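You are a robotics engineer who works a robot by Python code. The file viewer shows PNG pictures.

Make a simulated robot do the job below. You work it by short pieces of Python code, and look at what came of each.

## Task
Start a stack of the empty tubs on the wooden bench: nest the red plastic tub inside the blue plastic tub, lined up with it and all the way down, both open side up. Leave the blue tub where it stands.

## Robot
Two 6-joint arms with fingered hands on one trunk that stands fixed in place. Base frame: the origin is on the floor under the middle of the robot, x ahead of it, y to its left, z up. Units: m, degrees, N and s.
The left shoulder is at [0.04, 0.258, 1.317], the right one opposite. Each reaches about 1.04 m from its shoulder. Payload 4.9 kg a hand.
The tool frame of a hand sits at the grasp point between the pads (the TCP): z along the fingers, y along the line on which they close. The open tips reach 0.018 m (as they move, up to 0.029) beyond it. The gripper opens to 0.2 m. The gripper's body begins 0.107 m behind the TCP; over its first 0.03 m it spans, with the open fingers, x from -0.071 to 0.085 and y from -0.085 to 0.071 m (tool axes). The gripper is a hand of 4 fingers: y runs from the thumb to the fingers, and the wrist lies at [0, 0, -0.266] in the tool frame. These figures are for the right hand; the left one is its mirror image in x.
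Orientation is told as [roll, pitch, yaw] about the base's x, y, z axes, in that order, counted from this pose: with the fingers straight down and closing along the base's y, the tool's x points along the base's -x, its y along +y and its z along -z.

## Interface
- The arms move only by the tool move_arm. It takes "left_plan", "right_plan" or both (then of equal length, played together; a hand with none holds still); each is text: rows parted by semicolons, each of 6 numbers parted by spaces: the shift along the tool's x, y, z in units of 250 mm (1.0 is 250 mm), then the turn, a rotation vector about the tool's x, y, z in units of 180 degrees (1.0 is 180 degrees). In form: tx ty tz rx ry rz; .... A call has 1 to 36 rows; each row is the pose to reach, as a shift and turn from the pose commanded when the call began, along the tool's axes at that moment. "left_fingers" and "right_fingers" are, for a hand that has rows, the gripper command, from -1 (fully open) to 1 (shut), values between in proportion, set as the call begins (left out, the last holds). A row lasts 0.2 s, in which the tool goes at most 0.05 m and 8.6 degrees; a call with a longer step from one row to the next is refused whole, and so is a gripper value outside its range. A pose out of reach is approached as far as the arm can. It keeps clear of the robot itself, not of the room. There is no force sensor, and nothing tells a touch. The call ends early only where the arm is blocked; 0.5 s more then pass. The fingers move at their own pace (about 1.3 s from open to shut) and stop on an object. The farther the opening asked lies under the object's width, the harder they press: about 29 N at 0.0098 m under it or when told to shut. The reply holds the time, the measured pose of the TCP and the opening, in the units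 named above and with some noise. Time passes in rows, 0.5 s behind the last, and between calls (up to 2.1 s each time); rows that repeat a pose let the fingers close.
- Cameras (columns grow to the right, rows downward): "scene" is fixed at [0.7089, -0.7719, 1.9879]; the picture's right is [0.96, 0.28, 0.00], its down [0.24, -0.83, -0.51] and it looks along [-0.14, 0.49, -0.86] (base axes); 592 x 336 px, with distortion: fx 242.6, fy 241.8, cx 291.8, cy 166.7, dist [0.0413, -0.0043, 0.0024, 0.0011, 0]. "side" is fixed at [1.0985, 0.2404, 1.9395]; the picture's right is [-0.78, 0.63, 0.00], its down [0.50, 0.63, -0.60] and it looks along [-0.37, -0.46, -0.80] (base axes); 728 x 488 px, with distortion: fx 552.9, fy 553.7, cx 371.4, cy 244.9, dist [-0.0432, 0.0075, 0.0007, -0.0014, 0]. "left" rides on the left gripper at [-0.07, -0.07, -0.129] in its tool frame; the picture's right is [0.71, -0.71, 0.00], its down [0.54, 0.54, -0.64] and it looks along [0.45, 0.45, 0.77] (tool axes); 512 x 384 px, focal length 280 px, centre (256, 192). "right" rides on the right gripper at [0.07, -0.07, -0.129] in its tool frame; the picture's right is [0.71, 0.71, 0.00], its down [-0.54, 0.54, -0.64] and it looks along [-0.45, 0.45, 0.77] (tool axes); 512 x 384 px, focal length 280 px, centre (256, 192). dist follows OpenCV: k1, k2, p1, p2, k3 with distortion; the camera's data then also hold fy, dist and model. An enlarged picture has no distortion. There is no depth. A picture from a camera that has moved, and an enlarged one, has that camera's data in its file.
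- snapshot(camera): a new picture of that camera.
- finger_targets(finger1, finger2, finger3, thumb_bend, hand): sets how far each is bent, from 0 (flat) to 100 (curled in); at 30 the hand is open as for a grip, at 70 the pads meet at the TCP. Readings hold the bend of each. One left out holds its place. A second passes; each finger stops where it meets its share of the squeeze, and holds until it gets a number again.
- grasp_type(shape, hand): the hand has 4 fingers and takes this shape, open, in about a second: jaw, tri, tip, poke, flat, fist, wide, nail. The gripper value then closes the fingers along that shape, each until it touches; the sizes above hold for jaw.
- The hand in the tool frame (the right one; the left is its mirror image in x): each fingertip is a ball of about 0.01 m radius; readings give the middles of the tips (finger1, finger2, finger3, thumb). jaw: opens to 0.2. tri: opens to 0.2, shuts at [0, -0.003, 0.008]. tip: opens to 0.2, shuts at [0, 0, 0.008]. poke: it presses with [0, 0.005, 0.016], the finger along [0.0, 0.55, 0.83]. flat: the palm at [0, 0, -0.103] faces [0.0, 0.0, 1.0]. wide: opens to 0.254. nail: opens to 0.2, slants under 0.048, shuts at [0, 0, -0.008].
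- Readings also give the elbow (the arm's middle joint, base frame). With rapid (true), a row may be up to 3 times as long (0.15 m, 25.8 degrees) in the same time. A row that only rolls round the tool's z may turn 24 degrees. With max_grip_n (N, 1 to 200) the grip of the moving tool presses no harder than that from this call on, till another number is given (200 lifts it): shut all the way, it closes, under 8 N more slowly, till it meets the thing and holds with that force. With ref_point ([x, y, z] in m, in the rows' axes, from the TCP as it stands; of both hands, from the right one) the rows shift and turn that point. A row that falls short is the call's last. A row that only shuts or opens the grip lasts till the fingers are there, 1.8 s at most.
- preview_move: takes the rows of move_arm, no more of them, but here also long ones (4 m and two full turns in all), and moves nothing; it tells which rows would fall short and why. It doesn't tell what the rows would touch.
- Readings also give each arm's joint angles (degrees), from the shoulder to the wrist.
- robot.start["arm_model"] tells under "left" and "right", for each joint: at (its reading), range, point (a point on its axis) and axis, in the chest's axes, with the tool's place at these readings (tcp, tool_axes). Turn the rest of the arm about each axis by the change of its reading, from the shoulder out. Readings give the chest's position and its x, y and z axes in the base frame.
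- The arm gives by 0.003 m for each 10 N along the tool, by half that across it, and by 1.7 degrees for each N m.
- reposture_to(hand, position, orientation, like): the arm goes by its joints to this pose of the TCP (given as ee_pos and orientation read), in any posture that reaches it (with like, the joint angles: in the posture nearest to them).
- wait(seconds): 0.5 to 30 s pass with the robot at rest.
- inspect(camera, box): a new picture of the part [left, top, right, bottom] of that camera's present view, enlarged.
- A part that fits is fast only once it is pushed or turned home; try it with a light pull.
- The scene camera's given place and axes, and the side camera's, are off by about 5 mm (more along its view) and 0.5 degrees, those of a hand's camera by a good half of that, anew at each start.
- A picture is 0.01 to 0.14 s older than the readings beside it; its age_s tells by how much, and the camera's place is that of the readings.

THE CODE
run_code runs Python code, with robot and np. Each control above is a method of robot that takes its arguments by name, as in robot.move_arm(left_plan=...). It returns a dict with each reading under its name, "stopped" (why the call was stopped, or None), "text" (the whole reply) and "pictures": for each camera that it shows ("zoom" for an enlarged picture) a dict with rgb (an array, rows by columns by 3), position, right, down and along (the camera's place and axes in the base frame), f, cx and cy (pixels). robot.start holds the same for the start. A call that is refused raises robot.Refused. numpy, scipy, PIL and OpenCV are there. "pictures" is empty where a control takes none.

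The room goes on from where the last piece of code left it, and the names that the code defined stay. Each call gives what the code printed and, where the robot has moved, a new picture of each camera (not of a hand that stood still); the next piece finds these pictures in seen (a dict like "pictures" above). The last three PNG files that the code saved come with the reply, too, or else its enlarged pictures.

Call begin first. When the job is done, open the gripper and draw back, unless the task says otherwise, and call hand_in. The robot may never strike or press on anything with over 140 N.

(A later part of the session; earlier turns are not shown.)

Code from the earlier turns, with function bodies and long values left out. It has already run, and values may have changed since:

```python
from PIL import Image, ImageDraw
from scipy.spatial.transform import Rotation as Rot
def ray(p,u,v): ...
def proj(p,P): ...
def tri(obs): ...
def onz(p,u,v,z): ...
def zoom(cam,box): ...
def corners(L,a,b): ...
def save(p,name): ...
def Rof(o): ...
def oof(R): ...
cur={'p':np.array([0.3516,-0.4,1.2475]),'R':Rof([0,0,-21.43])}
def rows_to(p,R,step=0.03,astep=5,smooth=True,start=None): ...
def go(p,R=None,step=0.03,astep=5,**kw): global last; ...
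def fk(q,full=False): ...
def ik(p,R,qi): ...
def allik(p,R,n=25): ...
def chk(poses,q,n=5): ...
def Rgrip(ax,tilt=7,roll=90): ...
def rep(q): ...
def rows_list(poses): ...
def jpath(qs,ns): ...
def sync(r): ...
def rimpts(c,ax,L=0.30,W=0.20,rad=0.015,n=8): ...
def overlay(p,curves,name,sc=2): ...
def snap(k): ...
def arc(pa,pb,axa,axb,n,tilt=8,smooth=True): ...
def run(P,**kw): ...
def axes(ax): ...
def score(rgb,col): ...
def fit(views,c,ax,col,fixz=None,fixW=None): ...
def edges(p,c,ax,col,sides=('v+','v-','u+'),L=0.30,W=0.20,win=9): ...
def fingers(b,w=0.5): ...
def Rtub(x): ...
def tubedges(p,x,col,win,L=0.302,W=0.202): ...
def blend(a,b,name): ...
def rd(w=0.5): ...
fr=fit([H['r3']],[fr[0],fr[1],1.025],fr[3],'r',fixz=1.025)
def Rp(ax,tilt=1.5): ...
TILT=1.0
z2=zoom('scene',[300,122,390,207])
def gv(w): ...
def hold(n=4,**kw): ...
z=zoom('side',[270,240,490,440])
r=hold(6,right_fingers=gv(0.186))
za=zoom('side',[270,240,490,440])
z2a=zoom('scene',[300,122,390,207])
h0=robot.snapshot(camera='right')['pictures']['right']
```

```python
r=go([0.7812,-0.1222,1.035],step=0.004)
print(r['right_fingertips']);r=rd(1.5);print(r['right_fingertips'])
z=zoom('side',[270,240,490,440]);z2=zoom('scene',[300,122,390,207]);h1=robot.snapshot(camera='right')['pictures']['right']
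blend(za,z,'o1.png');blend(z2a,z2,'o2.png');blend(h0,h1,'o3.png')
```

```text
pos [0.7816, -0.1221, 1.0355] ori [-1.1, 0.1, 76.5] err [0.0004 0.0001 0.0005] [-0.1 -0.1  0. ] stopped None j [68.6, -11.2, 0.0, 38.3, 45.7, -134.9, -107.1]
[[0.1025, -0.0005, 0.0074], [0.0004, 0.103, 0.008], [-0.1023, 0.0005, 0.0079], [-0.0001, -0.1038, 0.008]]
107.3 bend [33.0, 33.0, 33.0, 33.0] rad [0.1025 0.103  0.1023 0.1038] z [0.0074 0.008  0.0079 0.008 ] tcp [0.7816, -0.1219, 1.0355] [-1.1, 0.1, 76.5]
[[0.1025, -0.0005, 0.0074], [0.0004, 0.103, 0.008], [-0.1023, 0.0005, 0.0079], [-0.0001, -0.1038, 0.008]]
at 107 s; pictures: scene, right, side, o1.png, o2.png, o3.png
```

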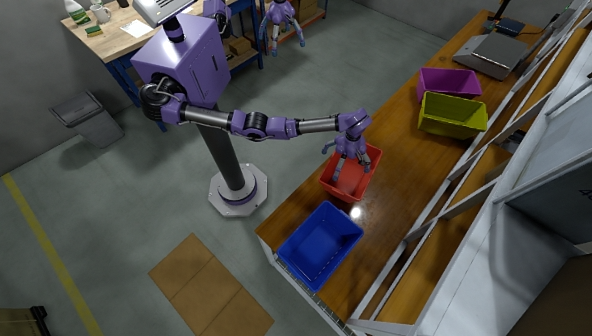

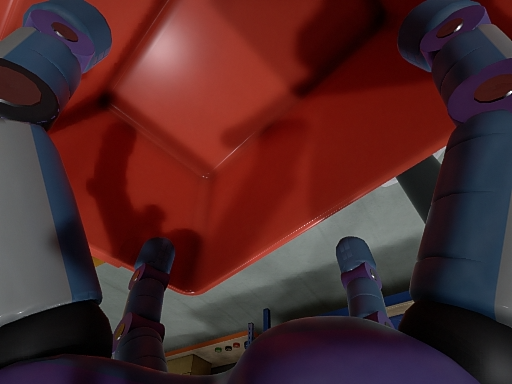

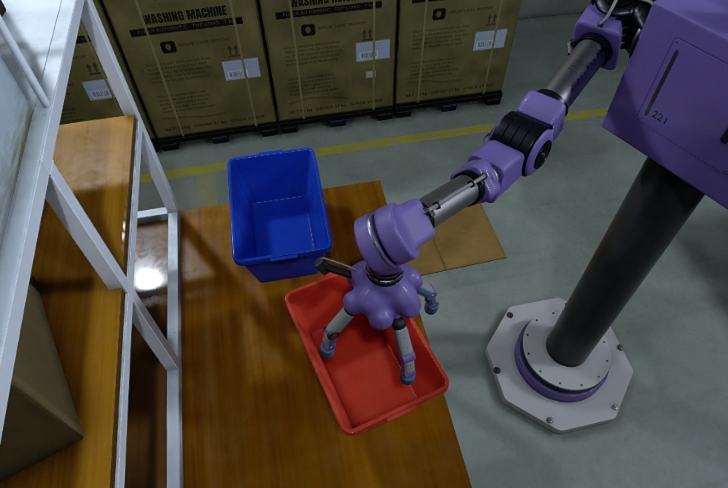

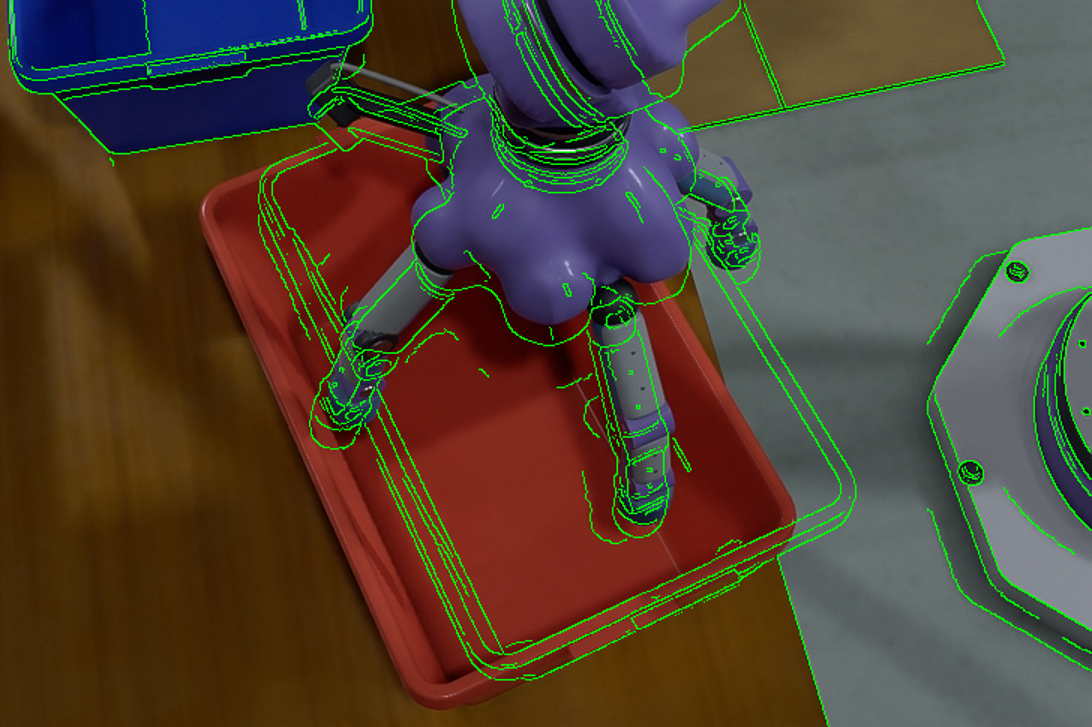

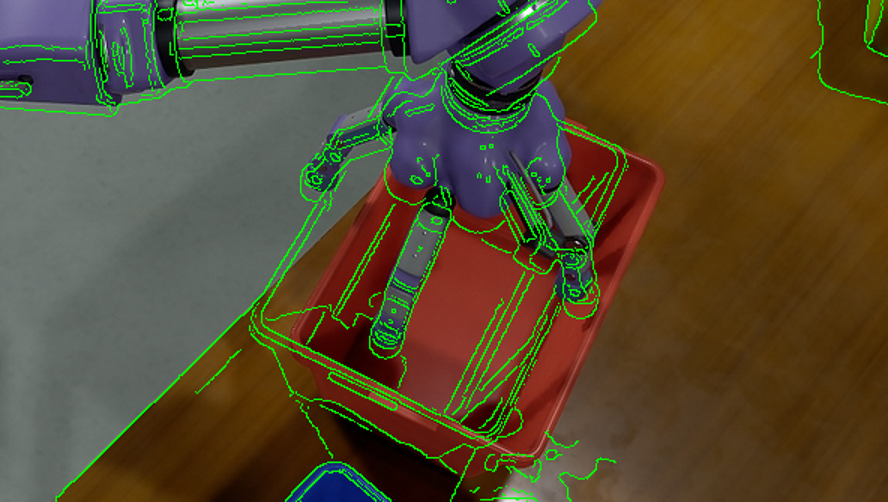

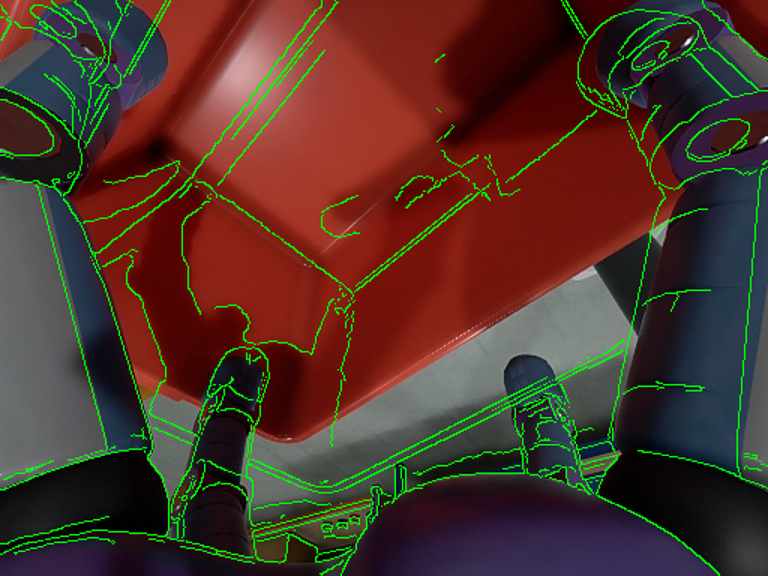

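```python
r=go([0.7812,-0.1222,1.10],step=0.012)
r=go([0.775,-0.1222,1.13],Rgrip(76.5,6),step=0.012);snap('r6')
fr=fit([H['r6']],[0.816,-0.132,1.024],76,'r',fixz=1.024)
fr=fit([H['r6']],[fr[0],fr[1],1.024],fr[3],'r',fixz=1.024)
overlay(H['r6'],[rimpts([fr[0],fr[1],1.024],fr[3])],'o1.png')
ims=[];im2=[]
for sh_ in ['tip','tri','jaw']:
    r=robot.grasp_type(shape=sh_,hand='right');print(sh_,r['right_fingertips'])
    r=hold(8,right_fingers=0.9)
    ims.append(zoom('side',[330,220,450,340])['rgb'][:,120:608]);im2.append(zoom('scene',[320,115,380,185])['rgb'][:,120:472])
Image.fromarray(np.hstack(ims)).save('o2.png');Image.fromarray(np.hstack(im2)).save('o3.png')
```

```text
pos [0.7823, -0.1231, 1.1005] ori [-1.1, 0.0, 76.5] err [ 0.0011 -0.0009  0.0005] [-0.  -0.1 -0. ] stopped None j [74.2, -11.1, 0.0, 37.4, 53.3, -143.9, -100.3]
pos [0.7769, -0.1235, 1.1301] ori [-4.2, -4.4, 31.7] err [ 0.0019 -0.0013  0.0001] [ 0.1 -0.1  0. ] stopped None j [69.9, -12.6, 0.0, 49.9, 56.2, -152.5, -49.6]
r [ 0.8187 -0.1316  0.8388 76.3446  0.2048] n 72 med 0.38
r [ 0.8191 -0.1318  0.867  76.3899  0.2049] n 75 med 0.26
tip [[0.1427, -0.0001, -0.0107], [0.0002, 0.11, 0.0085], [-0.1419, -0.0002, -0.0104], [0.0002, -0.1102, 0.008]]
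w 0.0092 [[0.1462, -0.0012, -0.0128], [-0.0003, 0.014, 0.0082], [-0.1417, -0.0001, -0.0086], [0.0, -0.0151, 0.0078]] [0.7767, -0.1236, 1.1299] [-4.4, -4.2, 31.8]
tri [[0.1113, -0.0001, 0.0077], [0.0003, 0.1072, 0.0085], [-0.1106, 0.0003, 0.0085], [-0.0006, -0.1091, 0.0093]]
w 0.0125 [[0.0091, -0.001, 0.0044], [0.0004, 0.0119, 0.0062], [-0.0092, -0.0013, 0.0051], [0.0004, -0.0132, 0.0068]] [0.7767, -0.1236, 1.1299] [-4.4, -4.2, 31.8]
jaw [[0.1075, -0.0005, 0.0086], [-0.0001, 0.1058, 0.0103], [-0.108, 0.0, 0.0091], [0.0004, -0.1048, 0.0099]]
w 0.0094 [[0.0136, 0.0002, 0.0075], [-0.0005, 0.0142, 0.0078], [-0.0149, 0.0001, 0.0073], [-0.0003, -0.015, 0.0088]] [0.7767, -0.1236, 1.1299] [-4.4, -4.2, 31.8]
at 133 s; pictures: scene, right, side, o1.png, o2.png, o3.png
```

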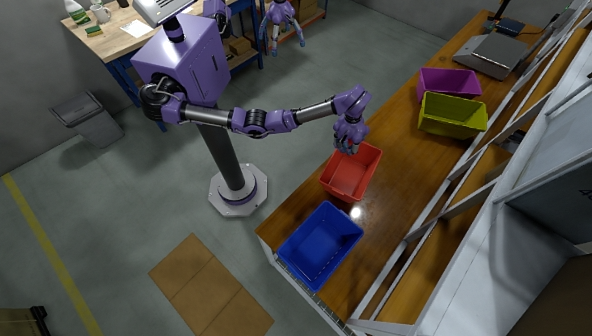

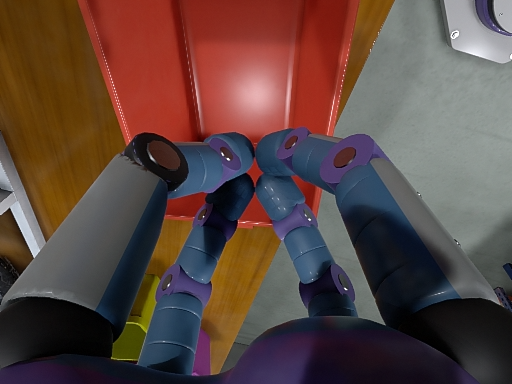

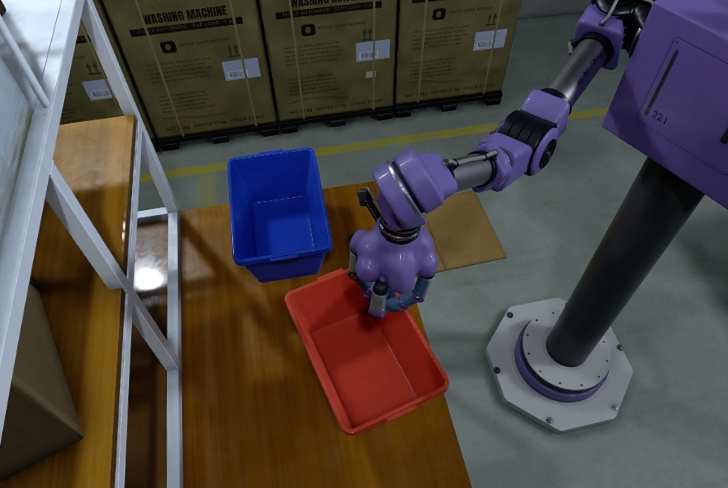

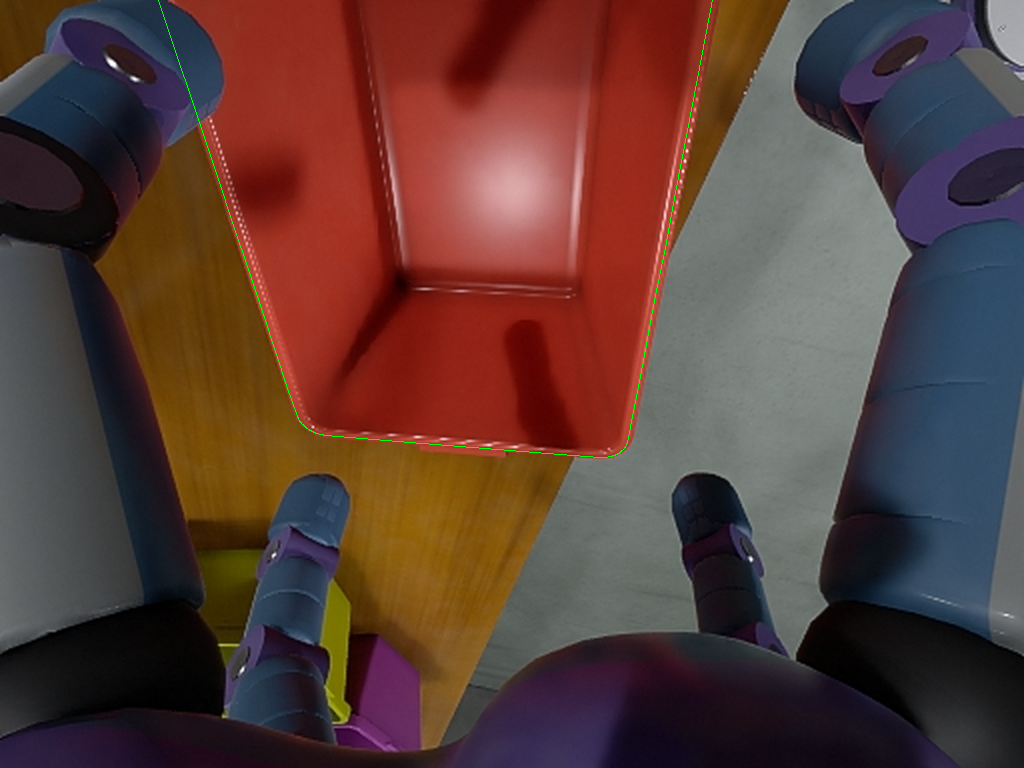

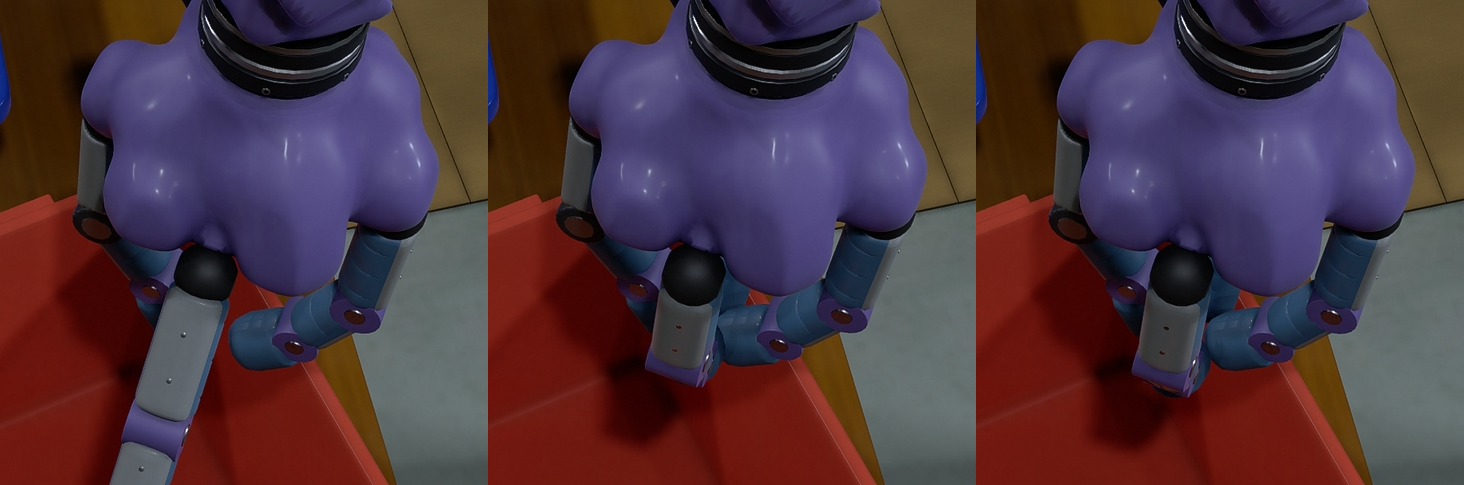

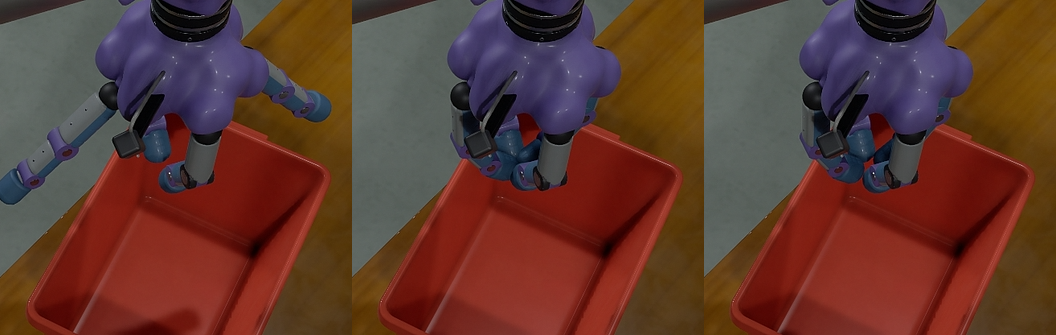

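```python
pc_={'position':np.array([0.07,-0.07,-0.129]),'right':np.array([.7071,.7071,0]),'down':np.array([-.5417,.5417,-.6428]),'along':np.array([-.4545,.4545,.766]),'f':279.9,'cx':256,'cy':192}
def onpl(u,v,ax,val):
    o,d=ray(pc_,u,v);return o+d*(val-o[ax])/d[ax]
for nm,pts in [('closed f1',[(346,157),(292,143)]),('b60 f1',[(397,126),(332,105)]),('b33 f1',[(491,90),(450,30)]),('open f1',[(484,91),(454,22)])]:
    print(nm,[onpl(*p,1,-0.011) for p in pts])
for nm,pts in [('closed th',[(165,155),(226,155)]),('b60 th',[(114,125),(193,128)]),('open th',[(25,88),(62,28)])]:
    print(nm,[onpl(*p,0,0.011) for p in pts])
for nm,pts in [('closed f2',[(343,282),(308,217)]),('wide f2',[(397,297)])]:
    print(nm,[onpl(*p,0,0.011) for p in pts])
print(proj(pc_,np.array([[0.0136,0,0.0075],[0,0.0142,0.0078],[0,-0.015,0.0088]])))
z=zoom('right',[120,100,400,310])
```

```text
closed f1 [array([ 0.0547, -0.011 , -0.0477]), array([ 0.0348, -0.011 , -0.014 ])]
b60 f1 [array([ 0.0725, -0.011 , -0.0497]), array([ 0.0584, -0.011 , -0.0098])]
b33 f1 [array([ 0.0933, -0.011 , -0.0596]), array([ 0.1026, -0.011 , -0.0226])]
open f1 [array([ 0.0924, -0.011 , -0.0585]), array([ 0.1053, -0.011 , -0.02  ])]
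closed th [array([ 0.011 , -0.0553, -0.0471]), array([ 0.011 , -0.0305, -0.0195])]
b60 th [array([ 0.011 , -0.0729, -0.0496]), array([ 0.011 , -0.0493, -0.019 ])]
open th [array([ 0.011 , -0.0933, -0.0582]), array([ 0.011 , -0.1032, -0.0215])]
closed f2 [array([ 0.011 ,  0.0524, -0.0483]), array([ 0.011 ,  0.0307, -0.0165])]
wide f2 [array([ 0.011 ,  0.1284, -0.0263])]
[[272.6145 158.705 ]
 [272.0713 184.9495]
 [237.7158 156.0309]]
at 133 s; pictures: 173_zoom.png
```

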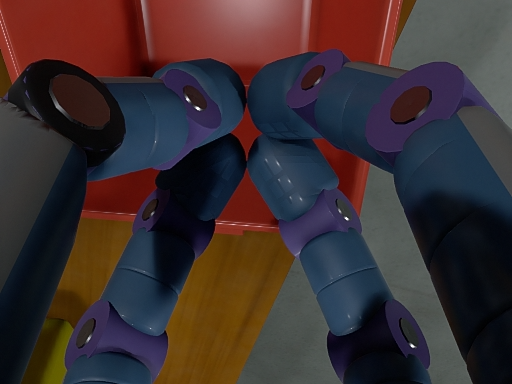

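```python
rc=np.array([0.8185,-0.1325,1.024]);rax=76.4
bc=np.array([0.759,-0.510,1.024]);bax=62.3
def gpose(c,ax,tilt,depth=0.023,dz=0,lean=0,roll=90):
    u,v=axes(ax);R=Rot.from_rotvec(v*np.radians(-lean)).as_matrix()@Rgrip(ax,tilt,roll)
    mid=np.array(c)+v*(0.0955-0.15*depth)+[0,0,-depth+dz]
    return mid-0.008*R[:,2],R
for tilt in [15,22,28,36]:
  for lean in [0,8]:
    out=[]
    for c,ax,dz in [(rc,rax,0),(rc,rax,0.08),(rc,rax,0.18),(bc,bax,0.18),(bc,bax,0.02)]:
        p,R=gpose(c,ax,tilt,dz=dz,lean=lean);q,e=ik(p,R,[60,0,0,70,55,-135,-60]);out.append('%s %.3f'%(q[[1,3,5]].round(0),e))
    print(tilt,lean,R[:,2].round(2),out)
```

```text
15 0 [ 0.23 -0.12 -0.97] ['[ -19.   77. -137.] 0.000', '[ -20.   78. -153.] 0.000', '[ -19.   73. -164.] 0.024', '[  27.   86. -164.] 0.049', '[  25.   88. -148.] 0.000']
15 8 [ 0.29 -0.   -0.96] ['[ -16.   81. -136.] 0.000', '[ -16.   82. -152.] 0.000', '[ -16.   78. -164.] 0.022', '[  32.   88. -164.] 0.028', '[  30.   89. -139.] 0.000']
22 0 [ 0.33 -0.17 -0.93] ['[ -23.   84. -127.] 0.000', '[ -23.   85. -141.] 0.000', '[ -22.   82. -164.] 0.000', '[  27.   93. -164.] 0.027', '[  26.   95. -138.] 0.000']
22 8 [ 0.39 -0.06 -0.92] ['[ -19.   88. -126.] 0.000', '[ -19.   89. -141.] 0.000', '[ -18.   86. -164.] 0.000', '[  31.   94. -164.] 0.007', '[  32.   96. -129.] 0.000']
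28 0 [ 0.42 -0.22 -0.88] ['[ -23.   88. -119.] 0.012', '[ -23.   89. -133.] 0.014', '[ -23.   87. -151.] 0.010', '[  26.   99. -164.] 0.008', '[  26.  100. -130.] 0.000']
28 8 [ 0.47 -0.11 -0.87] ['[ -22.   93. -117.] 0.000', '[ -22.   94. -131.] 0.000', '[ -22.   92. -150.] 0.000', '[  32.   99. -155.] 0.000', '[  33.  101. -121.] 0.000']
36 0 [ 0.52 -0.27 -0.81] ['[ -23.   93. -108.] 0.030', '[ -23.   94. -122.] 0.034', '[ -23.   92. -139.] 0.030', '[  27.  105. -151.] 0.000', '[  27.  106. -119.] 0.000']
36 8 [ 0.57 -0.17 -0.8 ] ['[ -23.   97. -106.] 0.014', '[ -23.   99. -120.] 0.017', '[ -23.   97. -137.] 0.014', '[  34.  107. -140.] 0.000', '[  34.  107. -110.] 0.000']
at 133 s; pictures: none, as the robot has not moved
```

```python
TL,LN=28,11
q=[60,-20,0,90,55,-120,-60]
for t,dz in [(0,0),(0,0.08),(0,0.17),(.2,.17),(.4,.17),(.6,.17),(.8,.17),(1,.17),(1,.1),(1,.02)]:
    c=rc*(1-t)+bc*t+np.array([0.04,0,0])*np.sin(np.pi*t);p,R=gpose(c,rax*(1-t)+bax*t,TL,dz=dz,lean=LN);q,e=ik(p,R,q);print(t,dz,q.round(0),'%.3f'%e,'elb',fk(q,True)[2][3])
def gj(w): return 1-2*w/0.2
p,R=gpose(rc,rax,TL,dz=0.09,lean=LN)
t=robot.preview_move(right_plan=rows_to(p,R,0.02,4))['text'];print(t[:200])
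if t.startswith('every'):
    r=go(p,R,0.02,4,right_fingers=gj(0.08));print(r['right_fingertips'])
    p,R=gpose(rc,rax,TL,dz=0.0,lean=LN);print(robot.preview_move(right_plan=rows_to(p,R,0.02,4))['text'])
```

```text
0 0 [  31.  -21.    0.   94.   22. -117.  -80.] 0.000 elb [ 0.2495 -0.1273  1.0353]
0 0.08 [  39.  -21.    0.   95.   29. -131.  -71.] 0.000 elb [ 0.2838 -0.1244  1.066 ]
0 0.17 [  49.  -20.    0.   94.   42. -148.  -58.] 0.000 elb [ 0.3255 -0.1282  1.1121]
0.2 0.17 [  50.  -10.    0.   93.   53. -150.  -53.] 0.000 elb [ 0.3432 -0.1914  1.1073]
0.4 0.17 [  51.   -1.    0.   93.   63. -151.  -50.] 0.000 elb [ 0.3492 -0.2543  1.1054]
0.6 0.17 [  50.    9.    0.   95.   73. -153.  -46.] 0.000 elb [ 0.3415 -0.319   1.1032]
0.8 0.17 [  47.   21.    0.   98.   83. -152.  -42.] 0.000 elb [ 0.3175 -0.3909  1.1032]
1 0.17 [  43.   35.    0.  100.   91. -146.  -42.] 0.000 elb [ 0.273  -0.4703  1.1143]
1 0.1 [  34.   36.    0.  102.   81. -131.  -52.] 0.000 elb [ 0.2356 -0.4771  1.0843]
1 0.02 [  25.   35.    0.  101.   71. -117.  -60.] 0.000 elb [ 0.1992 -0.4744  1.0558]
right hand would fall short: row 7, 8, 9, 10 (row 7: the arm would meet the robot's body; short by 0.004 m and 2.0 degrees; no clear posture reaches the last pose from here; it does with the tool turn
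at 133 s; pictures: scene, side
```

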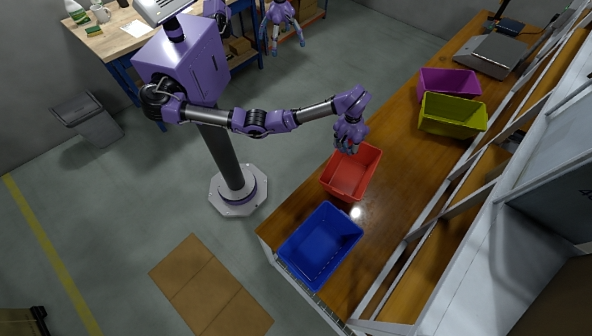

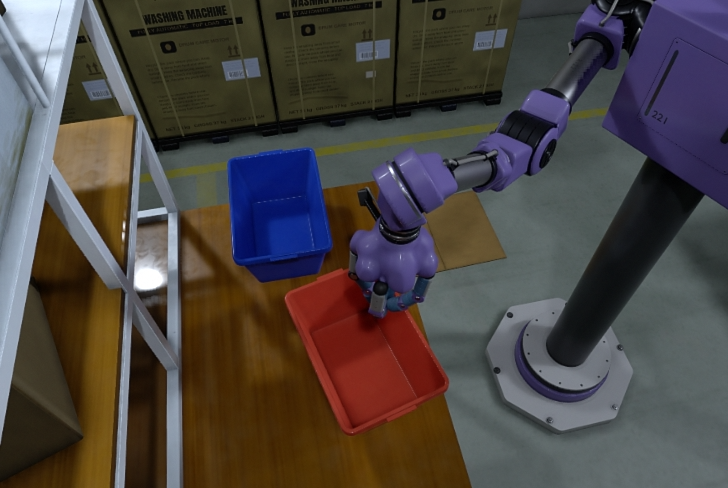

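```python
def pv(poses):
    out=[];st=(cur['p'],cur['R'])
    for p,R in poses:
        rv=Rot.from_matrix(st[1].T@R).as_rotvec();n=max(1,int(np.ceil(max(np.linalg.norm(p-st[0])/0.045,np.degrees(np.linalg.norm(rv))/8))))
        out+=[(st[0]+(p-st[0])*t,st[1]@Rot.from_rotvec(rv*t).as_matrix()) for t in np.arange(1,n+1)/n];st=(p,R)
    return robot.preview_move(right_plan=rows_list(out))['text'].split('\n')[0][:130]
for tl,ln in [(8,8),(12,11),(15,11),(20,11),(24,16),(28,20)]:
    print(tl,ln,ik(*gpose(rc,rax,tl,lean=ln),q)[0].round(0),pv([gpose(rc,rax,tl,dz=0.07,lean=ln),gpose(rc,rax,tl,lean=ln)]))
for c,ax in [((0.86,-0.15,1.024),88),((0.86,-0.14,1.024),94),((0.88,-0.16,1.024),88)]:
  for tl,ln in [(28,11),(33,5),(36,0)]:
    print(c,ax,tl,ln,ik(*gpose(c,ax,tl,lean=ln),q)[0].round(0),pv([gpose(c,ax,15,lean=8),gpose(c,ax,tl,lean=ln),gpose(c,ax,tl,dz=0.17,lean=ln),gpose((0.84,-0.33,1.024),75,tl,dz=0.17,lean=ln),gpose(bc,bax,tl,dz=0.17,lean=ln),gpose(bc,bax,tl,dz=0.02,lean=ln)]))
```

```text
8 8 [  47.  -13.    0.   74.   52. -144.  -57.] every row is in reach
12 11 [  43.  -13.    0.   80.   48. -139.  -61.] every row is in reach
15 11 [  41.  -15.    0.   83.   43. -135.  -65.] every row is in reach
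20 11 [  37.  -17.    0.   88.   35. -129.  -70.] right hand would fall short: row 4, 5 (row 4: the arm would meet the robot's body; short by 0.028 m and 0.0 degrees; no clear post
24 16 [  33.  -16.    0.   93.   35. -122.  -73.] right hand would fall short: row 5, 6 (row 5: the arm would meet the robot's body; short by 0.038 m and 1.0 degrees; no clear post
28 20 [  29.  -16.    0.   97.   33. -115.  -76.] right hand would fall short: row 4, 5, 6 (row 4: the arm would meet the robot's body; short by 0.008 m and 3.0 degrees; no clear p
(0.86, -0.15, 1.024) 88 28 11 [  37.   -9.    0.   86.   38. -117.  -88.] every row is in reach
(0.86, -0.15, 1.024) 88 33 5 [  34.  -14.    0.   90.   25. -110.  -95.] every row is in reach
(0.86, -0.15, 1.024) 88 36 0 [  32.  -17.    0.   91.   15. -105. -100.] right hand would fall short: row 6, 7, 8, 9, 10 (row 6: the arm would meet the robot's body; short by 0.001 m and 5.0 degrees; ano
(0.86, -0.14, 1.024) 94 28 11 [  38.   -7.    0.   85.   44. -117.  -92.] every row is in reach
(0.86, -0.14, 1.024) 94 33 5 [  34.  -12.    0.   90.   31. -111.  -99.] every row is in reach
(0.86, -0.14, 1.024) 94 36 0 [  32.  -15.    0.   92.   21. -106. -105.] right hand would fall short: row 7 (row 7: the arm would meet the robot's body; short by 0.022 m and 1.0 degrees; another posture 
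(0.88, -0.16, 1.024) 88 28 11 [  40.   -7.    0.   82.   39. -114.  -89.] every row is in reach
(0.88, -0.16, 1.024) 88 33 5 [  37.  -11.    0.   86.   26. -108.  -95.] every row is in reach
(0.88, -0.16, 1.024) 88 36 0 [  35.  -15.    0.   87.   17. -104. -100.] every row is in reach
at 133 s; pictures: scene, side
```

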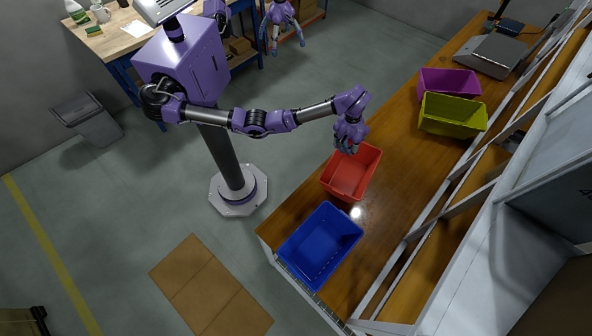

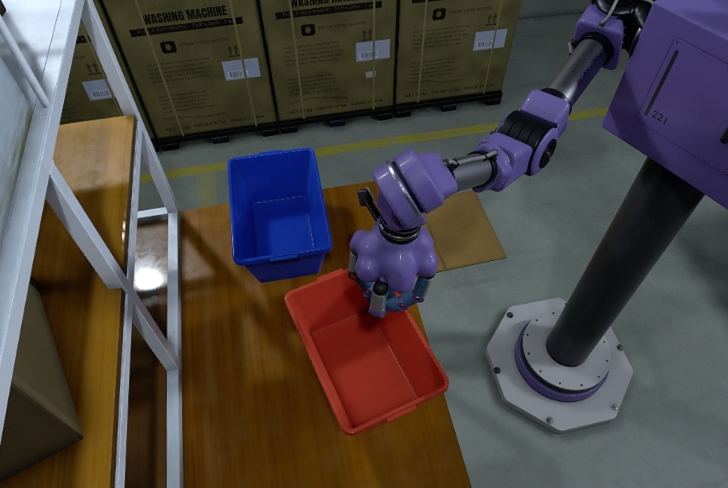

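```python
rs=robot.wait(seconds=0.5);sync(rs)
r=go(*gpose(rc,rax,12,dz=0.08,lean=8),0.02,4,right_fingers=gj(0.08));print(r['right_fingertips'])
r=go(*gpose(rc,rax,12,depth=0.028,lean=8),0.012,4)
z=zoom('side',[270,240,490,440]);z2=zoom('scene',[300,122,390,207]);save(z,'o1.png');save(z2,'o2.png')
```

```text
pos [0.725, -0.1106, 1.089] ori [-3.1, -14.5, 30.7] err [-0.0022  0.0009  0.0003] [-0.1 -0.5 -0.3] stopped None j [50.6, -15.2, 0.0, 79.3, 59.2, -156.7, -46.7]
[[0.0498, -0.0001, 0.0073], [-0.0004, 0.0486, 0.0076], [-0.0491, -0.0006, 0.0079], [-0.0006, -0.0501, 0.0073]]
pos [0.7283, -0.1104, 1.003] ori [-2.9, -14.4, 30.6] err [ 0.0004  0.0013 -0.0007] [ 0.  -0.3 -0.3] stopped None j [43.4, -14.9, 0.0, 78.3, 43.8, -138.0, -62.5]
at 137 s; pictures: scene, right, side, o1.png, o2.png
```

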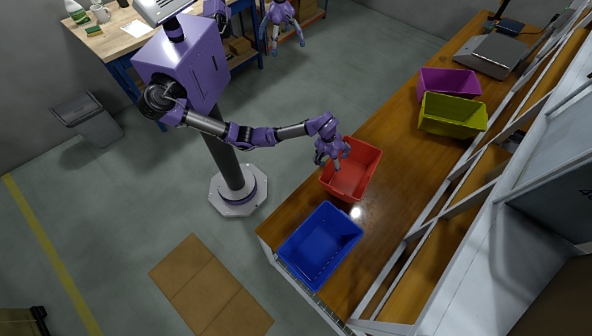

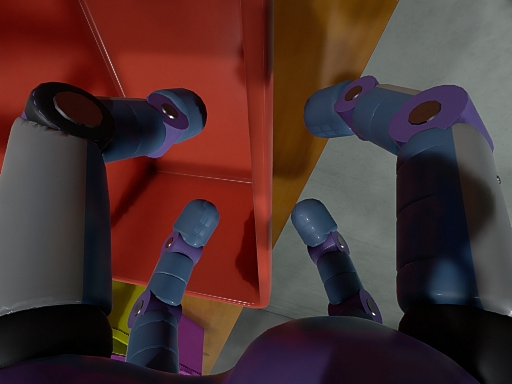

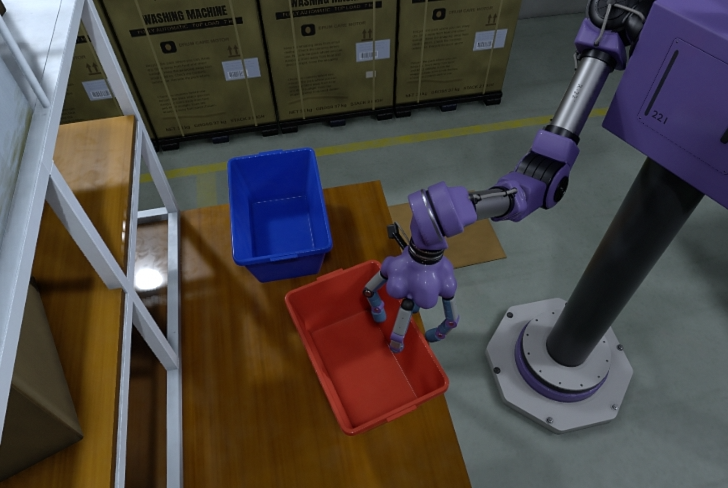

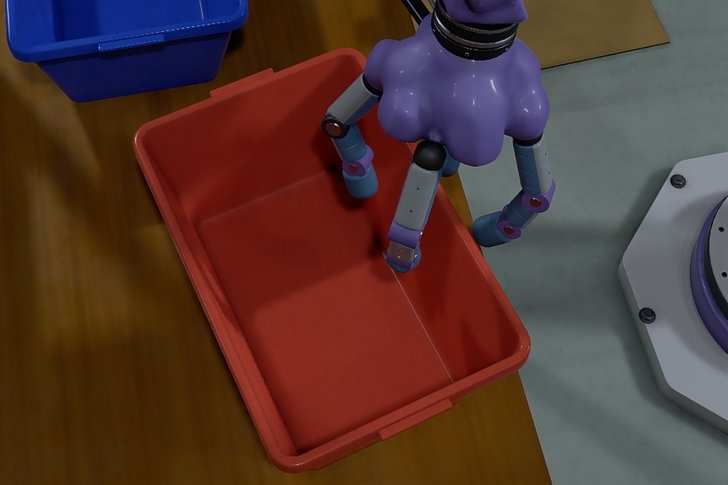

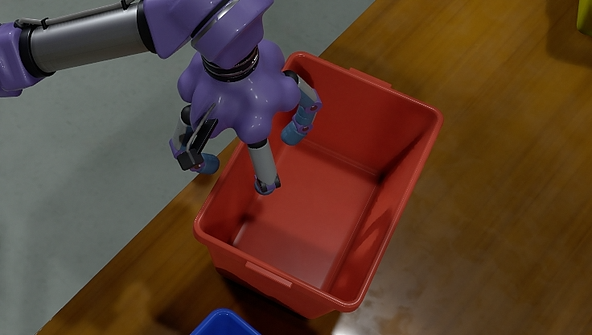

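```python
za,z2a=z,z2
r=hold(4,right_fingers=gj(0.035),max_grip_n=15)
r=hold(8,right_fingers=1.0)
z=zoom('side',[270,240,490,440]);z2=zoom('scene',[300,122,390,207]);blend(za,z,'o1.png');save(z2,'o2.png')
save(zoom('right',[150,80,370,310]),'o3.png')
```

```text
w 0.0348 [[0.0273, -0.0004, 0.0076], [0.0004, 0.0277, 0.0093], [-0.0283, 0.0, 0.0093], [0.0001, -0.0265, 0.008]] [0.727, -0.1105, 1.004] [-2.9, -14.4, 30.7]
w 0.008 [[0.0108, -0.0001, 0.0073], [0.0007, 0.0119, 0.0063], [-0.0093, -0.0014, 0.0082], [-0.0005, -0.0131, 0.0066]] [0.7271, -0.1104, 1.0036] [-2.9, -14.4, 30.7]
at 142 s; pictures: scene, right, side, o1.png, o2.png, o3.png
```

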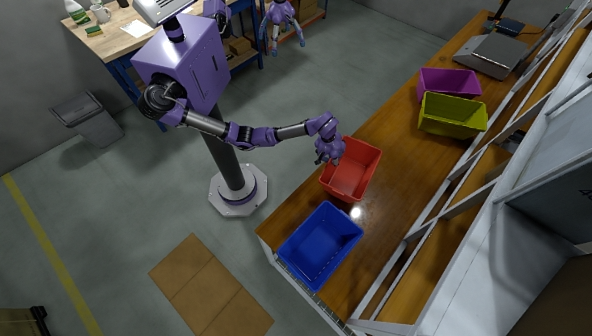

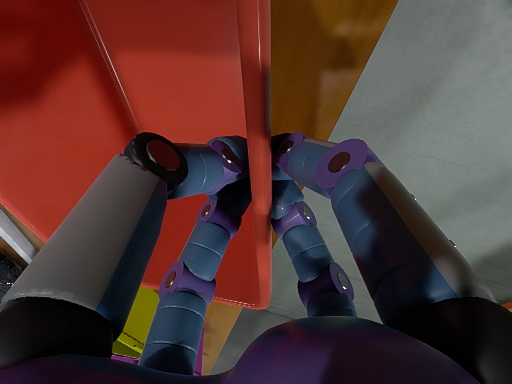

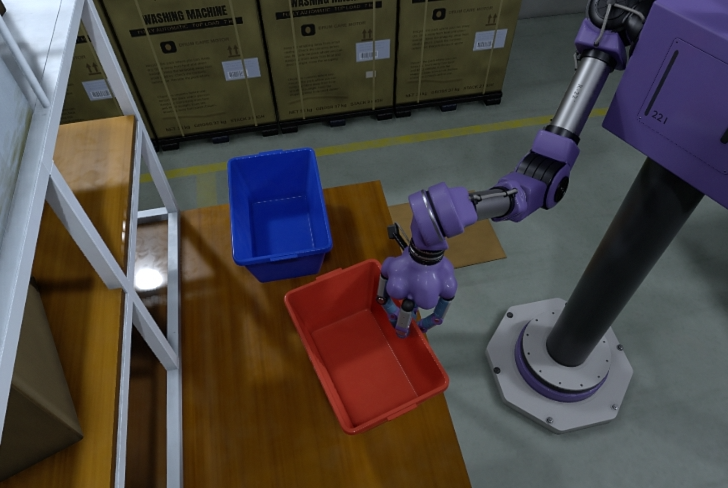

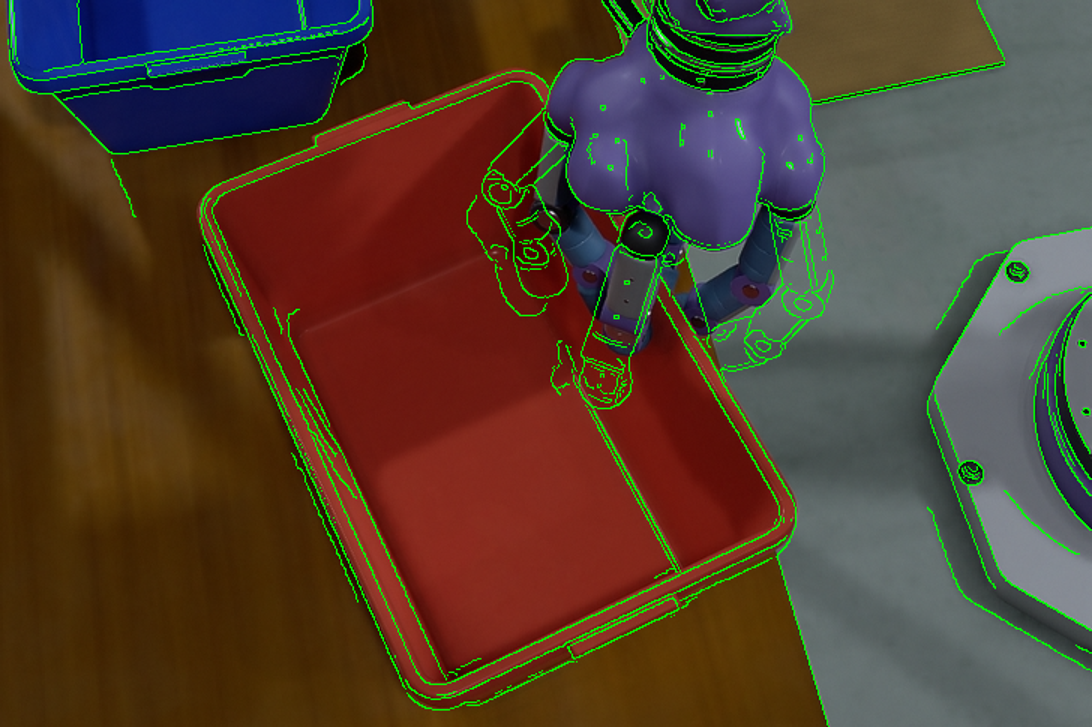

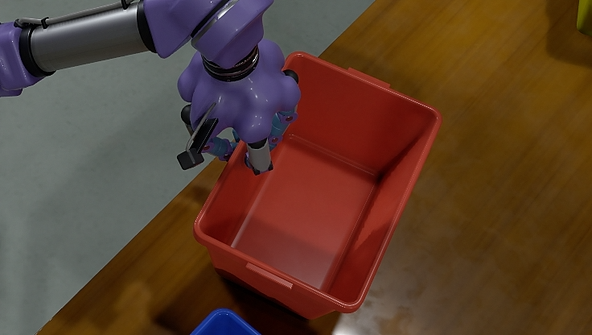

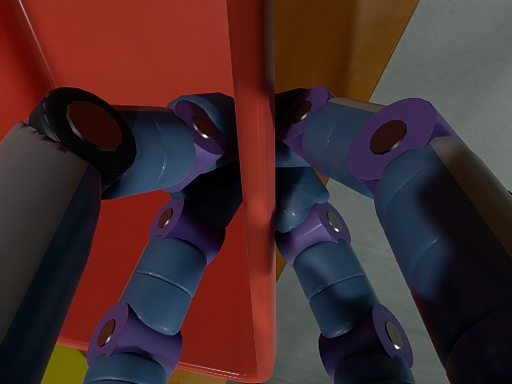

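```python
r=hold(3,right_fingers=1.0,max_grip_n=25)
c2=np.array([0.89,-0.148,1.024])
r=go(*gpose(c2,90,12,depth=0.028,lean=8),0.006,1.5);print(r['right_fingertips'])
z=zoom('side',[230,240,450,440]);z2=zoom('scene',[310,125,400,210]);save(z,'o1.png');save(z2,'o2.png')
```

```text
w 0.0084 [[0.0108, -0.0001, 0.0073], [0.0007, 0.0119, 0.0063], [-0.0093, -0.0014, 0.0082], [0.0007, -0.012, 0.0069]] [0.7271, -0.1105, 1.0036] [-2.9, -14.4, 30.7]
pos [0.7958, -0.1481, 1.0024] ori [-2.8, -14.2, 44.1] err [-0.0012  0.001  -0.0013] [ 0.  -0.1 -0.4] stopped None j [55.1, -6.9, 0.0, 58.2, 46.8, -125.2, -83.7]
[[0.0105, 0.0008, 0.0071], [0.0014, 0.0111, 0.0072], [-0.0106, -0.0015, 0.0066], [0.0003, -0.0127, 0.0055]]
at 147 s; pictures: scene, right, side, o1.png, o2.png
```

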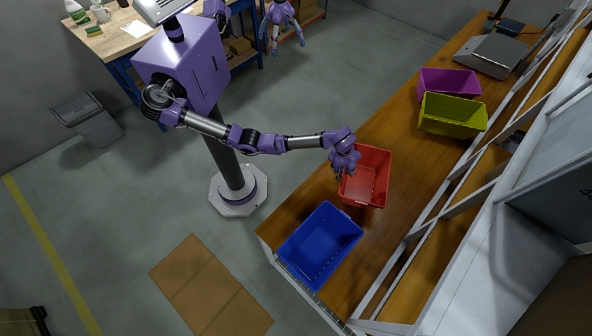

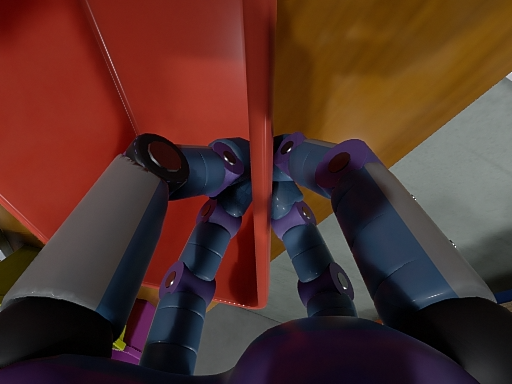

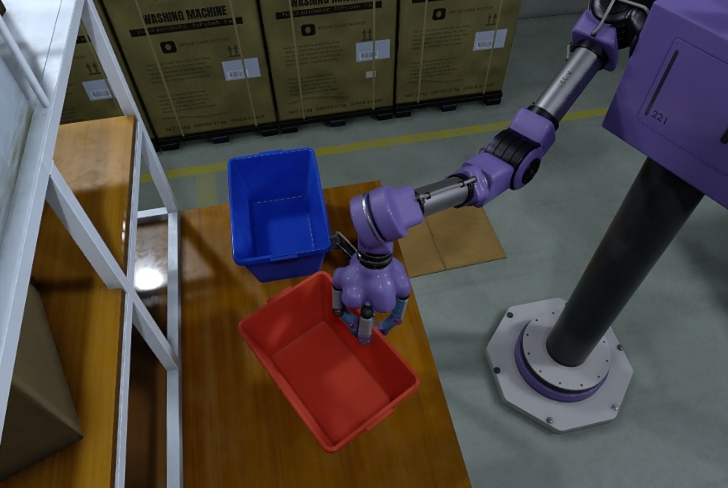

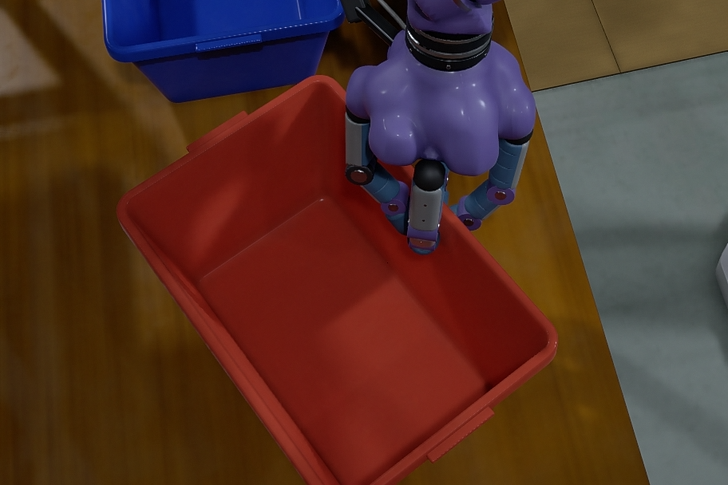

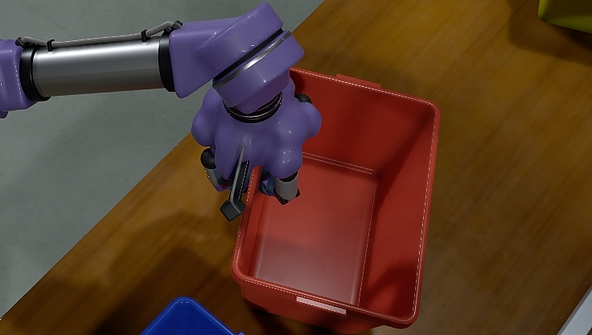

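```python
r=hold(5,right_fingers=gj(0.06))
snap('r7')
p7=H['r7'];E=edges(p7,c2,90,'r');print([sum(1 for e in E if e[0]==k) for k in ('v+','v-','u+')])
f7=fit([p7],c2,90,'r',fixz=1.024,fixW=0.202)
overlay(p7,[rimpts([f7[0],f7[1],1.024],f7[3],0.302,0.202)],'o1.png')
z=zoom('side',[215,255,445,465]);z2=zoom('scene',[320,128,410,220])
overlay(z,[rimpts([f7[0],f7[1],1.022],f7[3],0.302,0.202)],'o2.png',1);overlay(z2,[rimpts([f7[0],f7[1],1.022],f7[3],0.302,0.202)],'o3.png',2)
```

```text
w 0.0596 [[0.0397, 0.0004, 0.0081], [-0.0006, 0.0394, 0.0084], [-0.0397, 0.0, 0.0074], [-0.0003, -0.039, 0.0074]] [0.7958, -0.1482, 1.0029] [-2.8, -14.3, 44.1]
[26, 0, 12]
r [ 0.8893 -0.1474  1.024  90.9809  0.2   ] n 38 med 2.03
at 149 s; pictures: scene, right, side, o1.png, o2.png, o3.png
```

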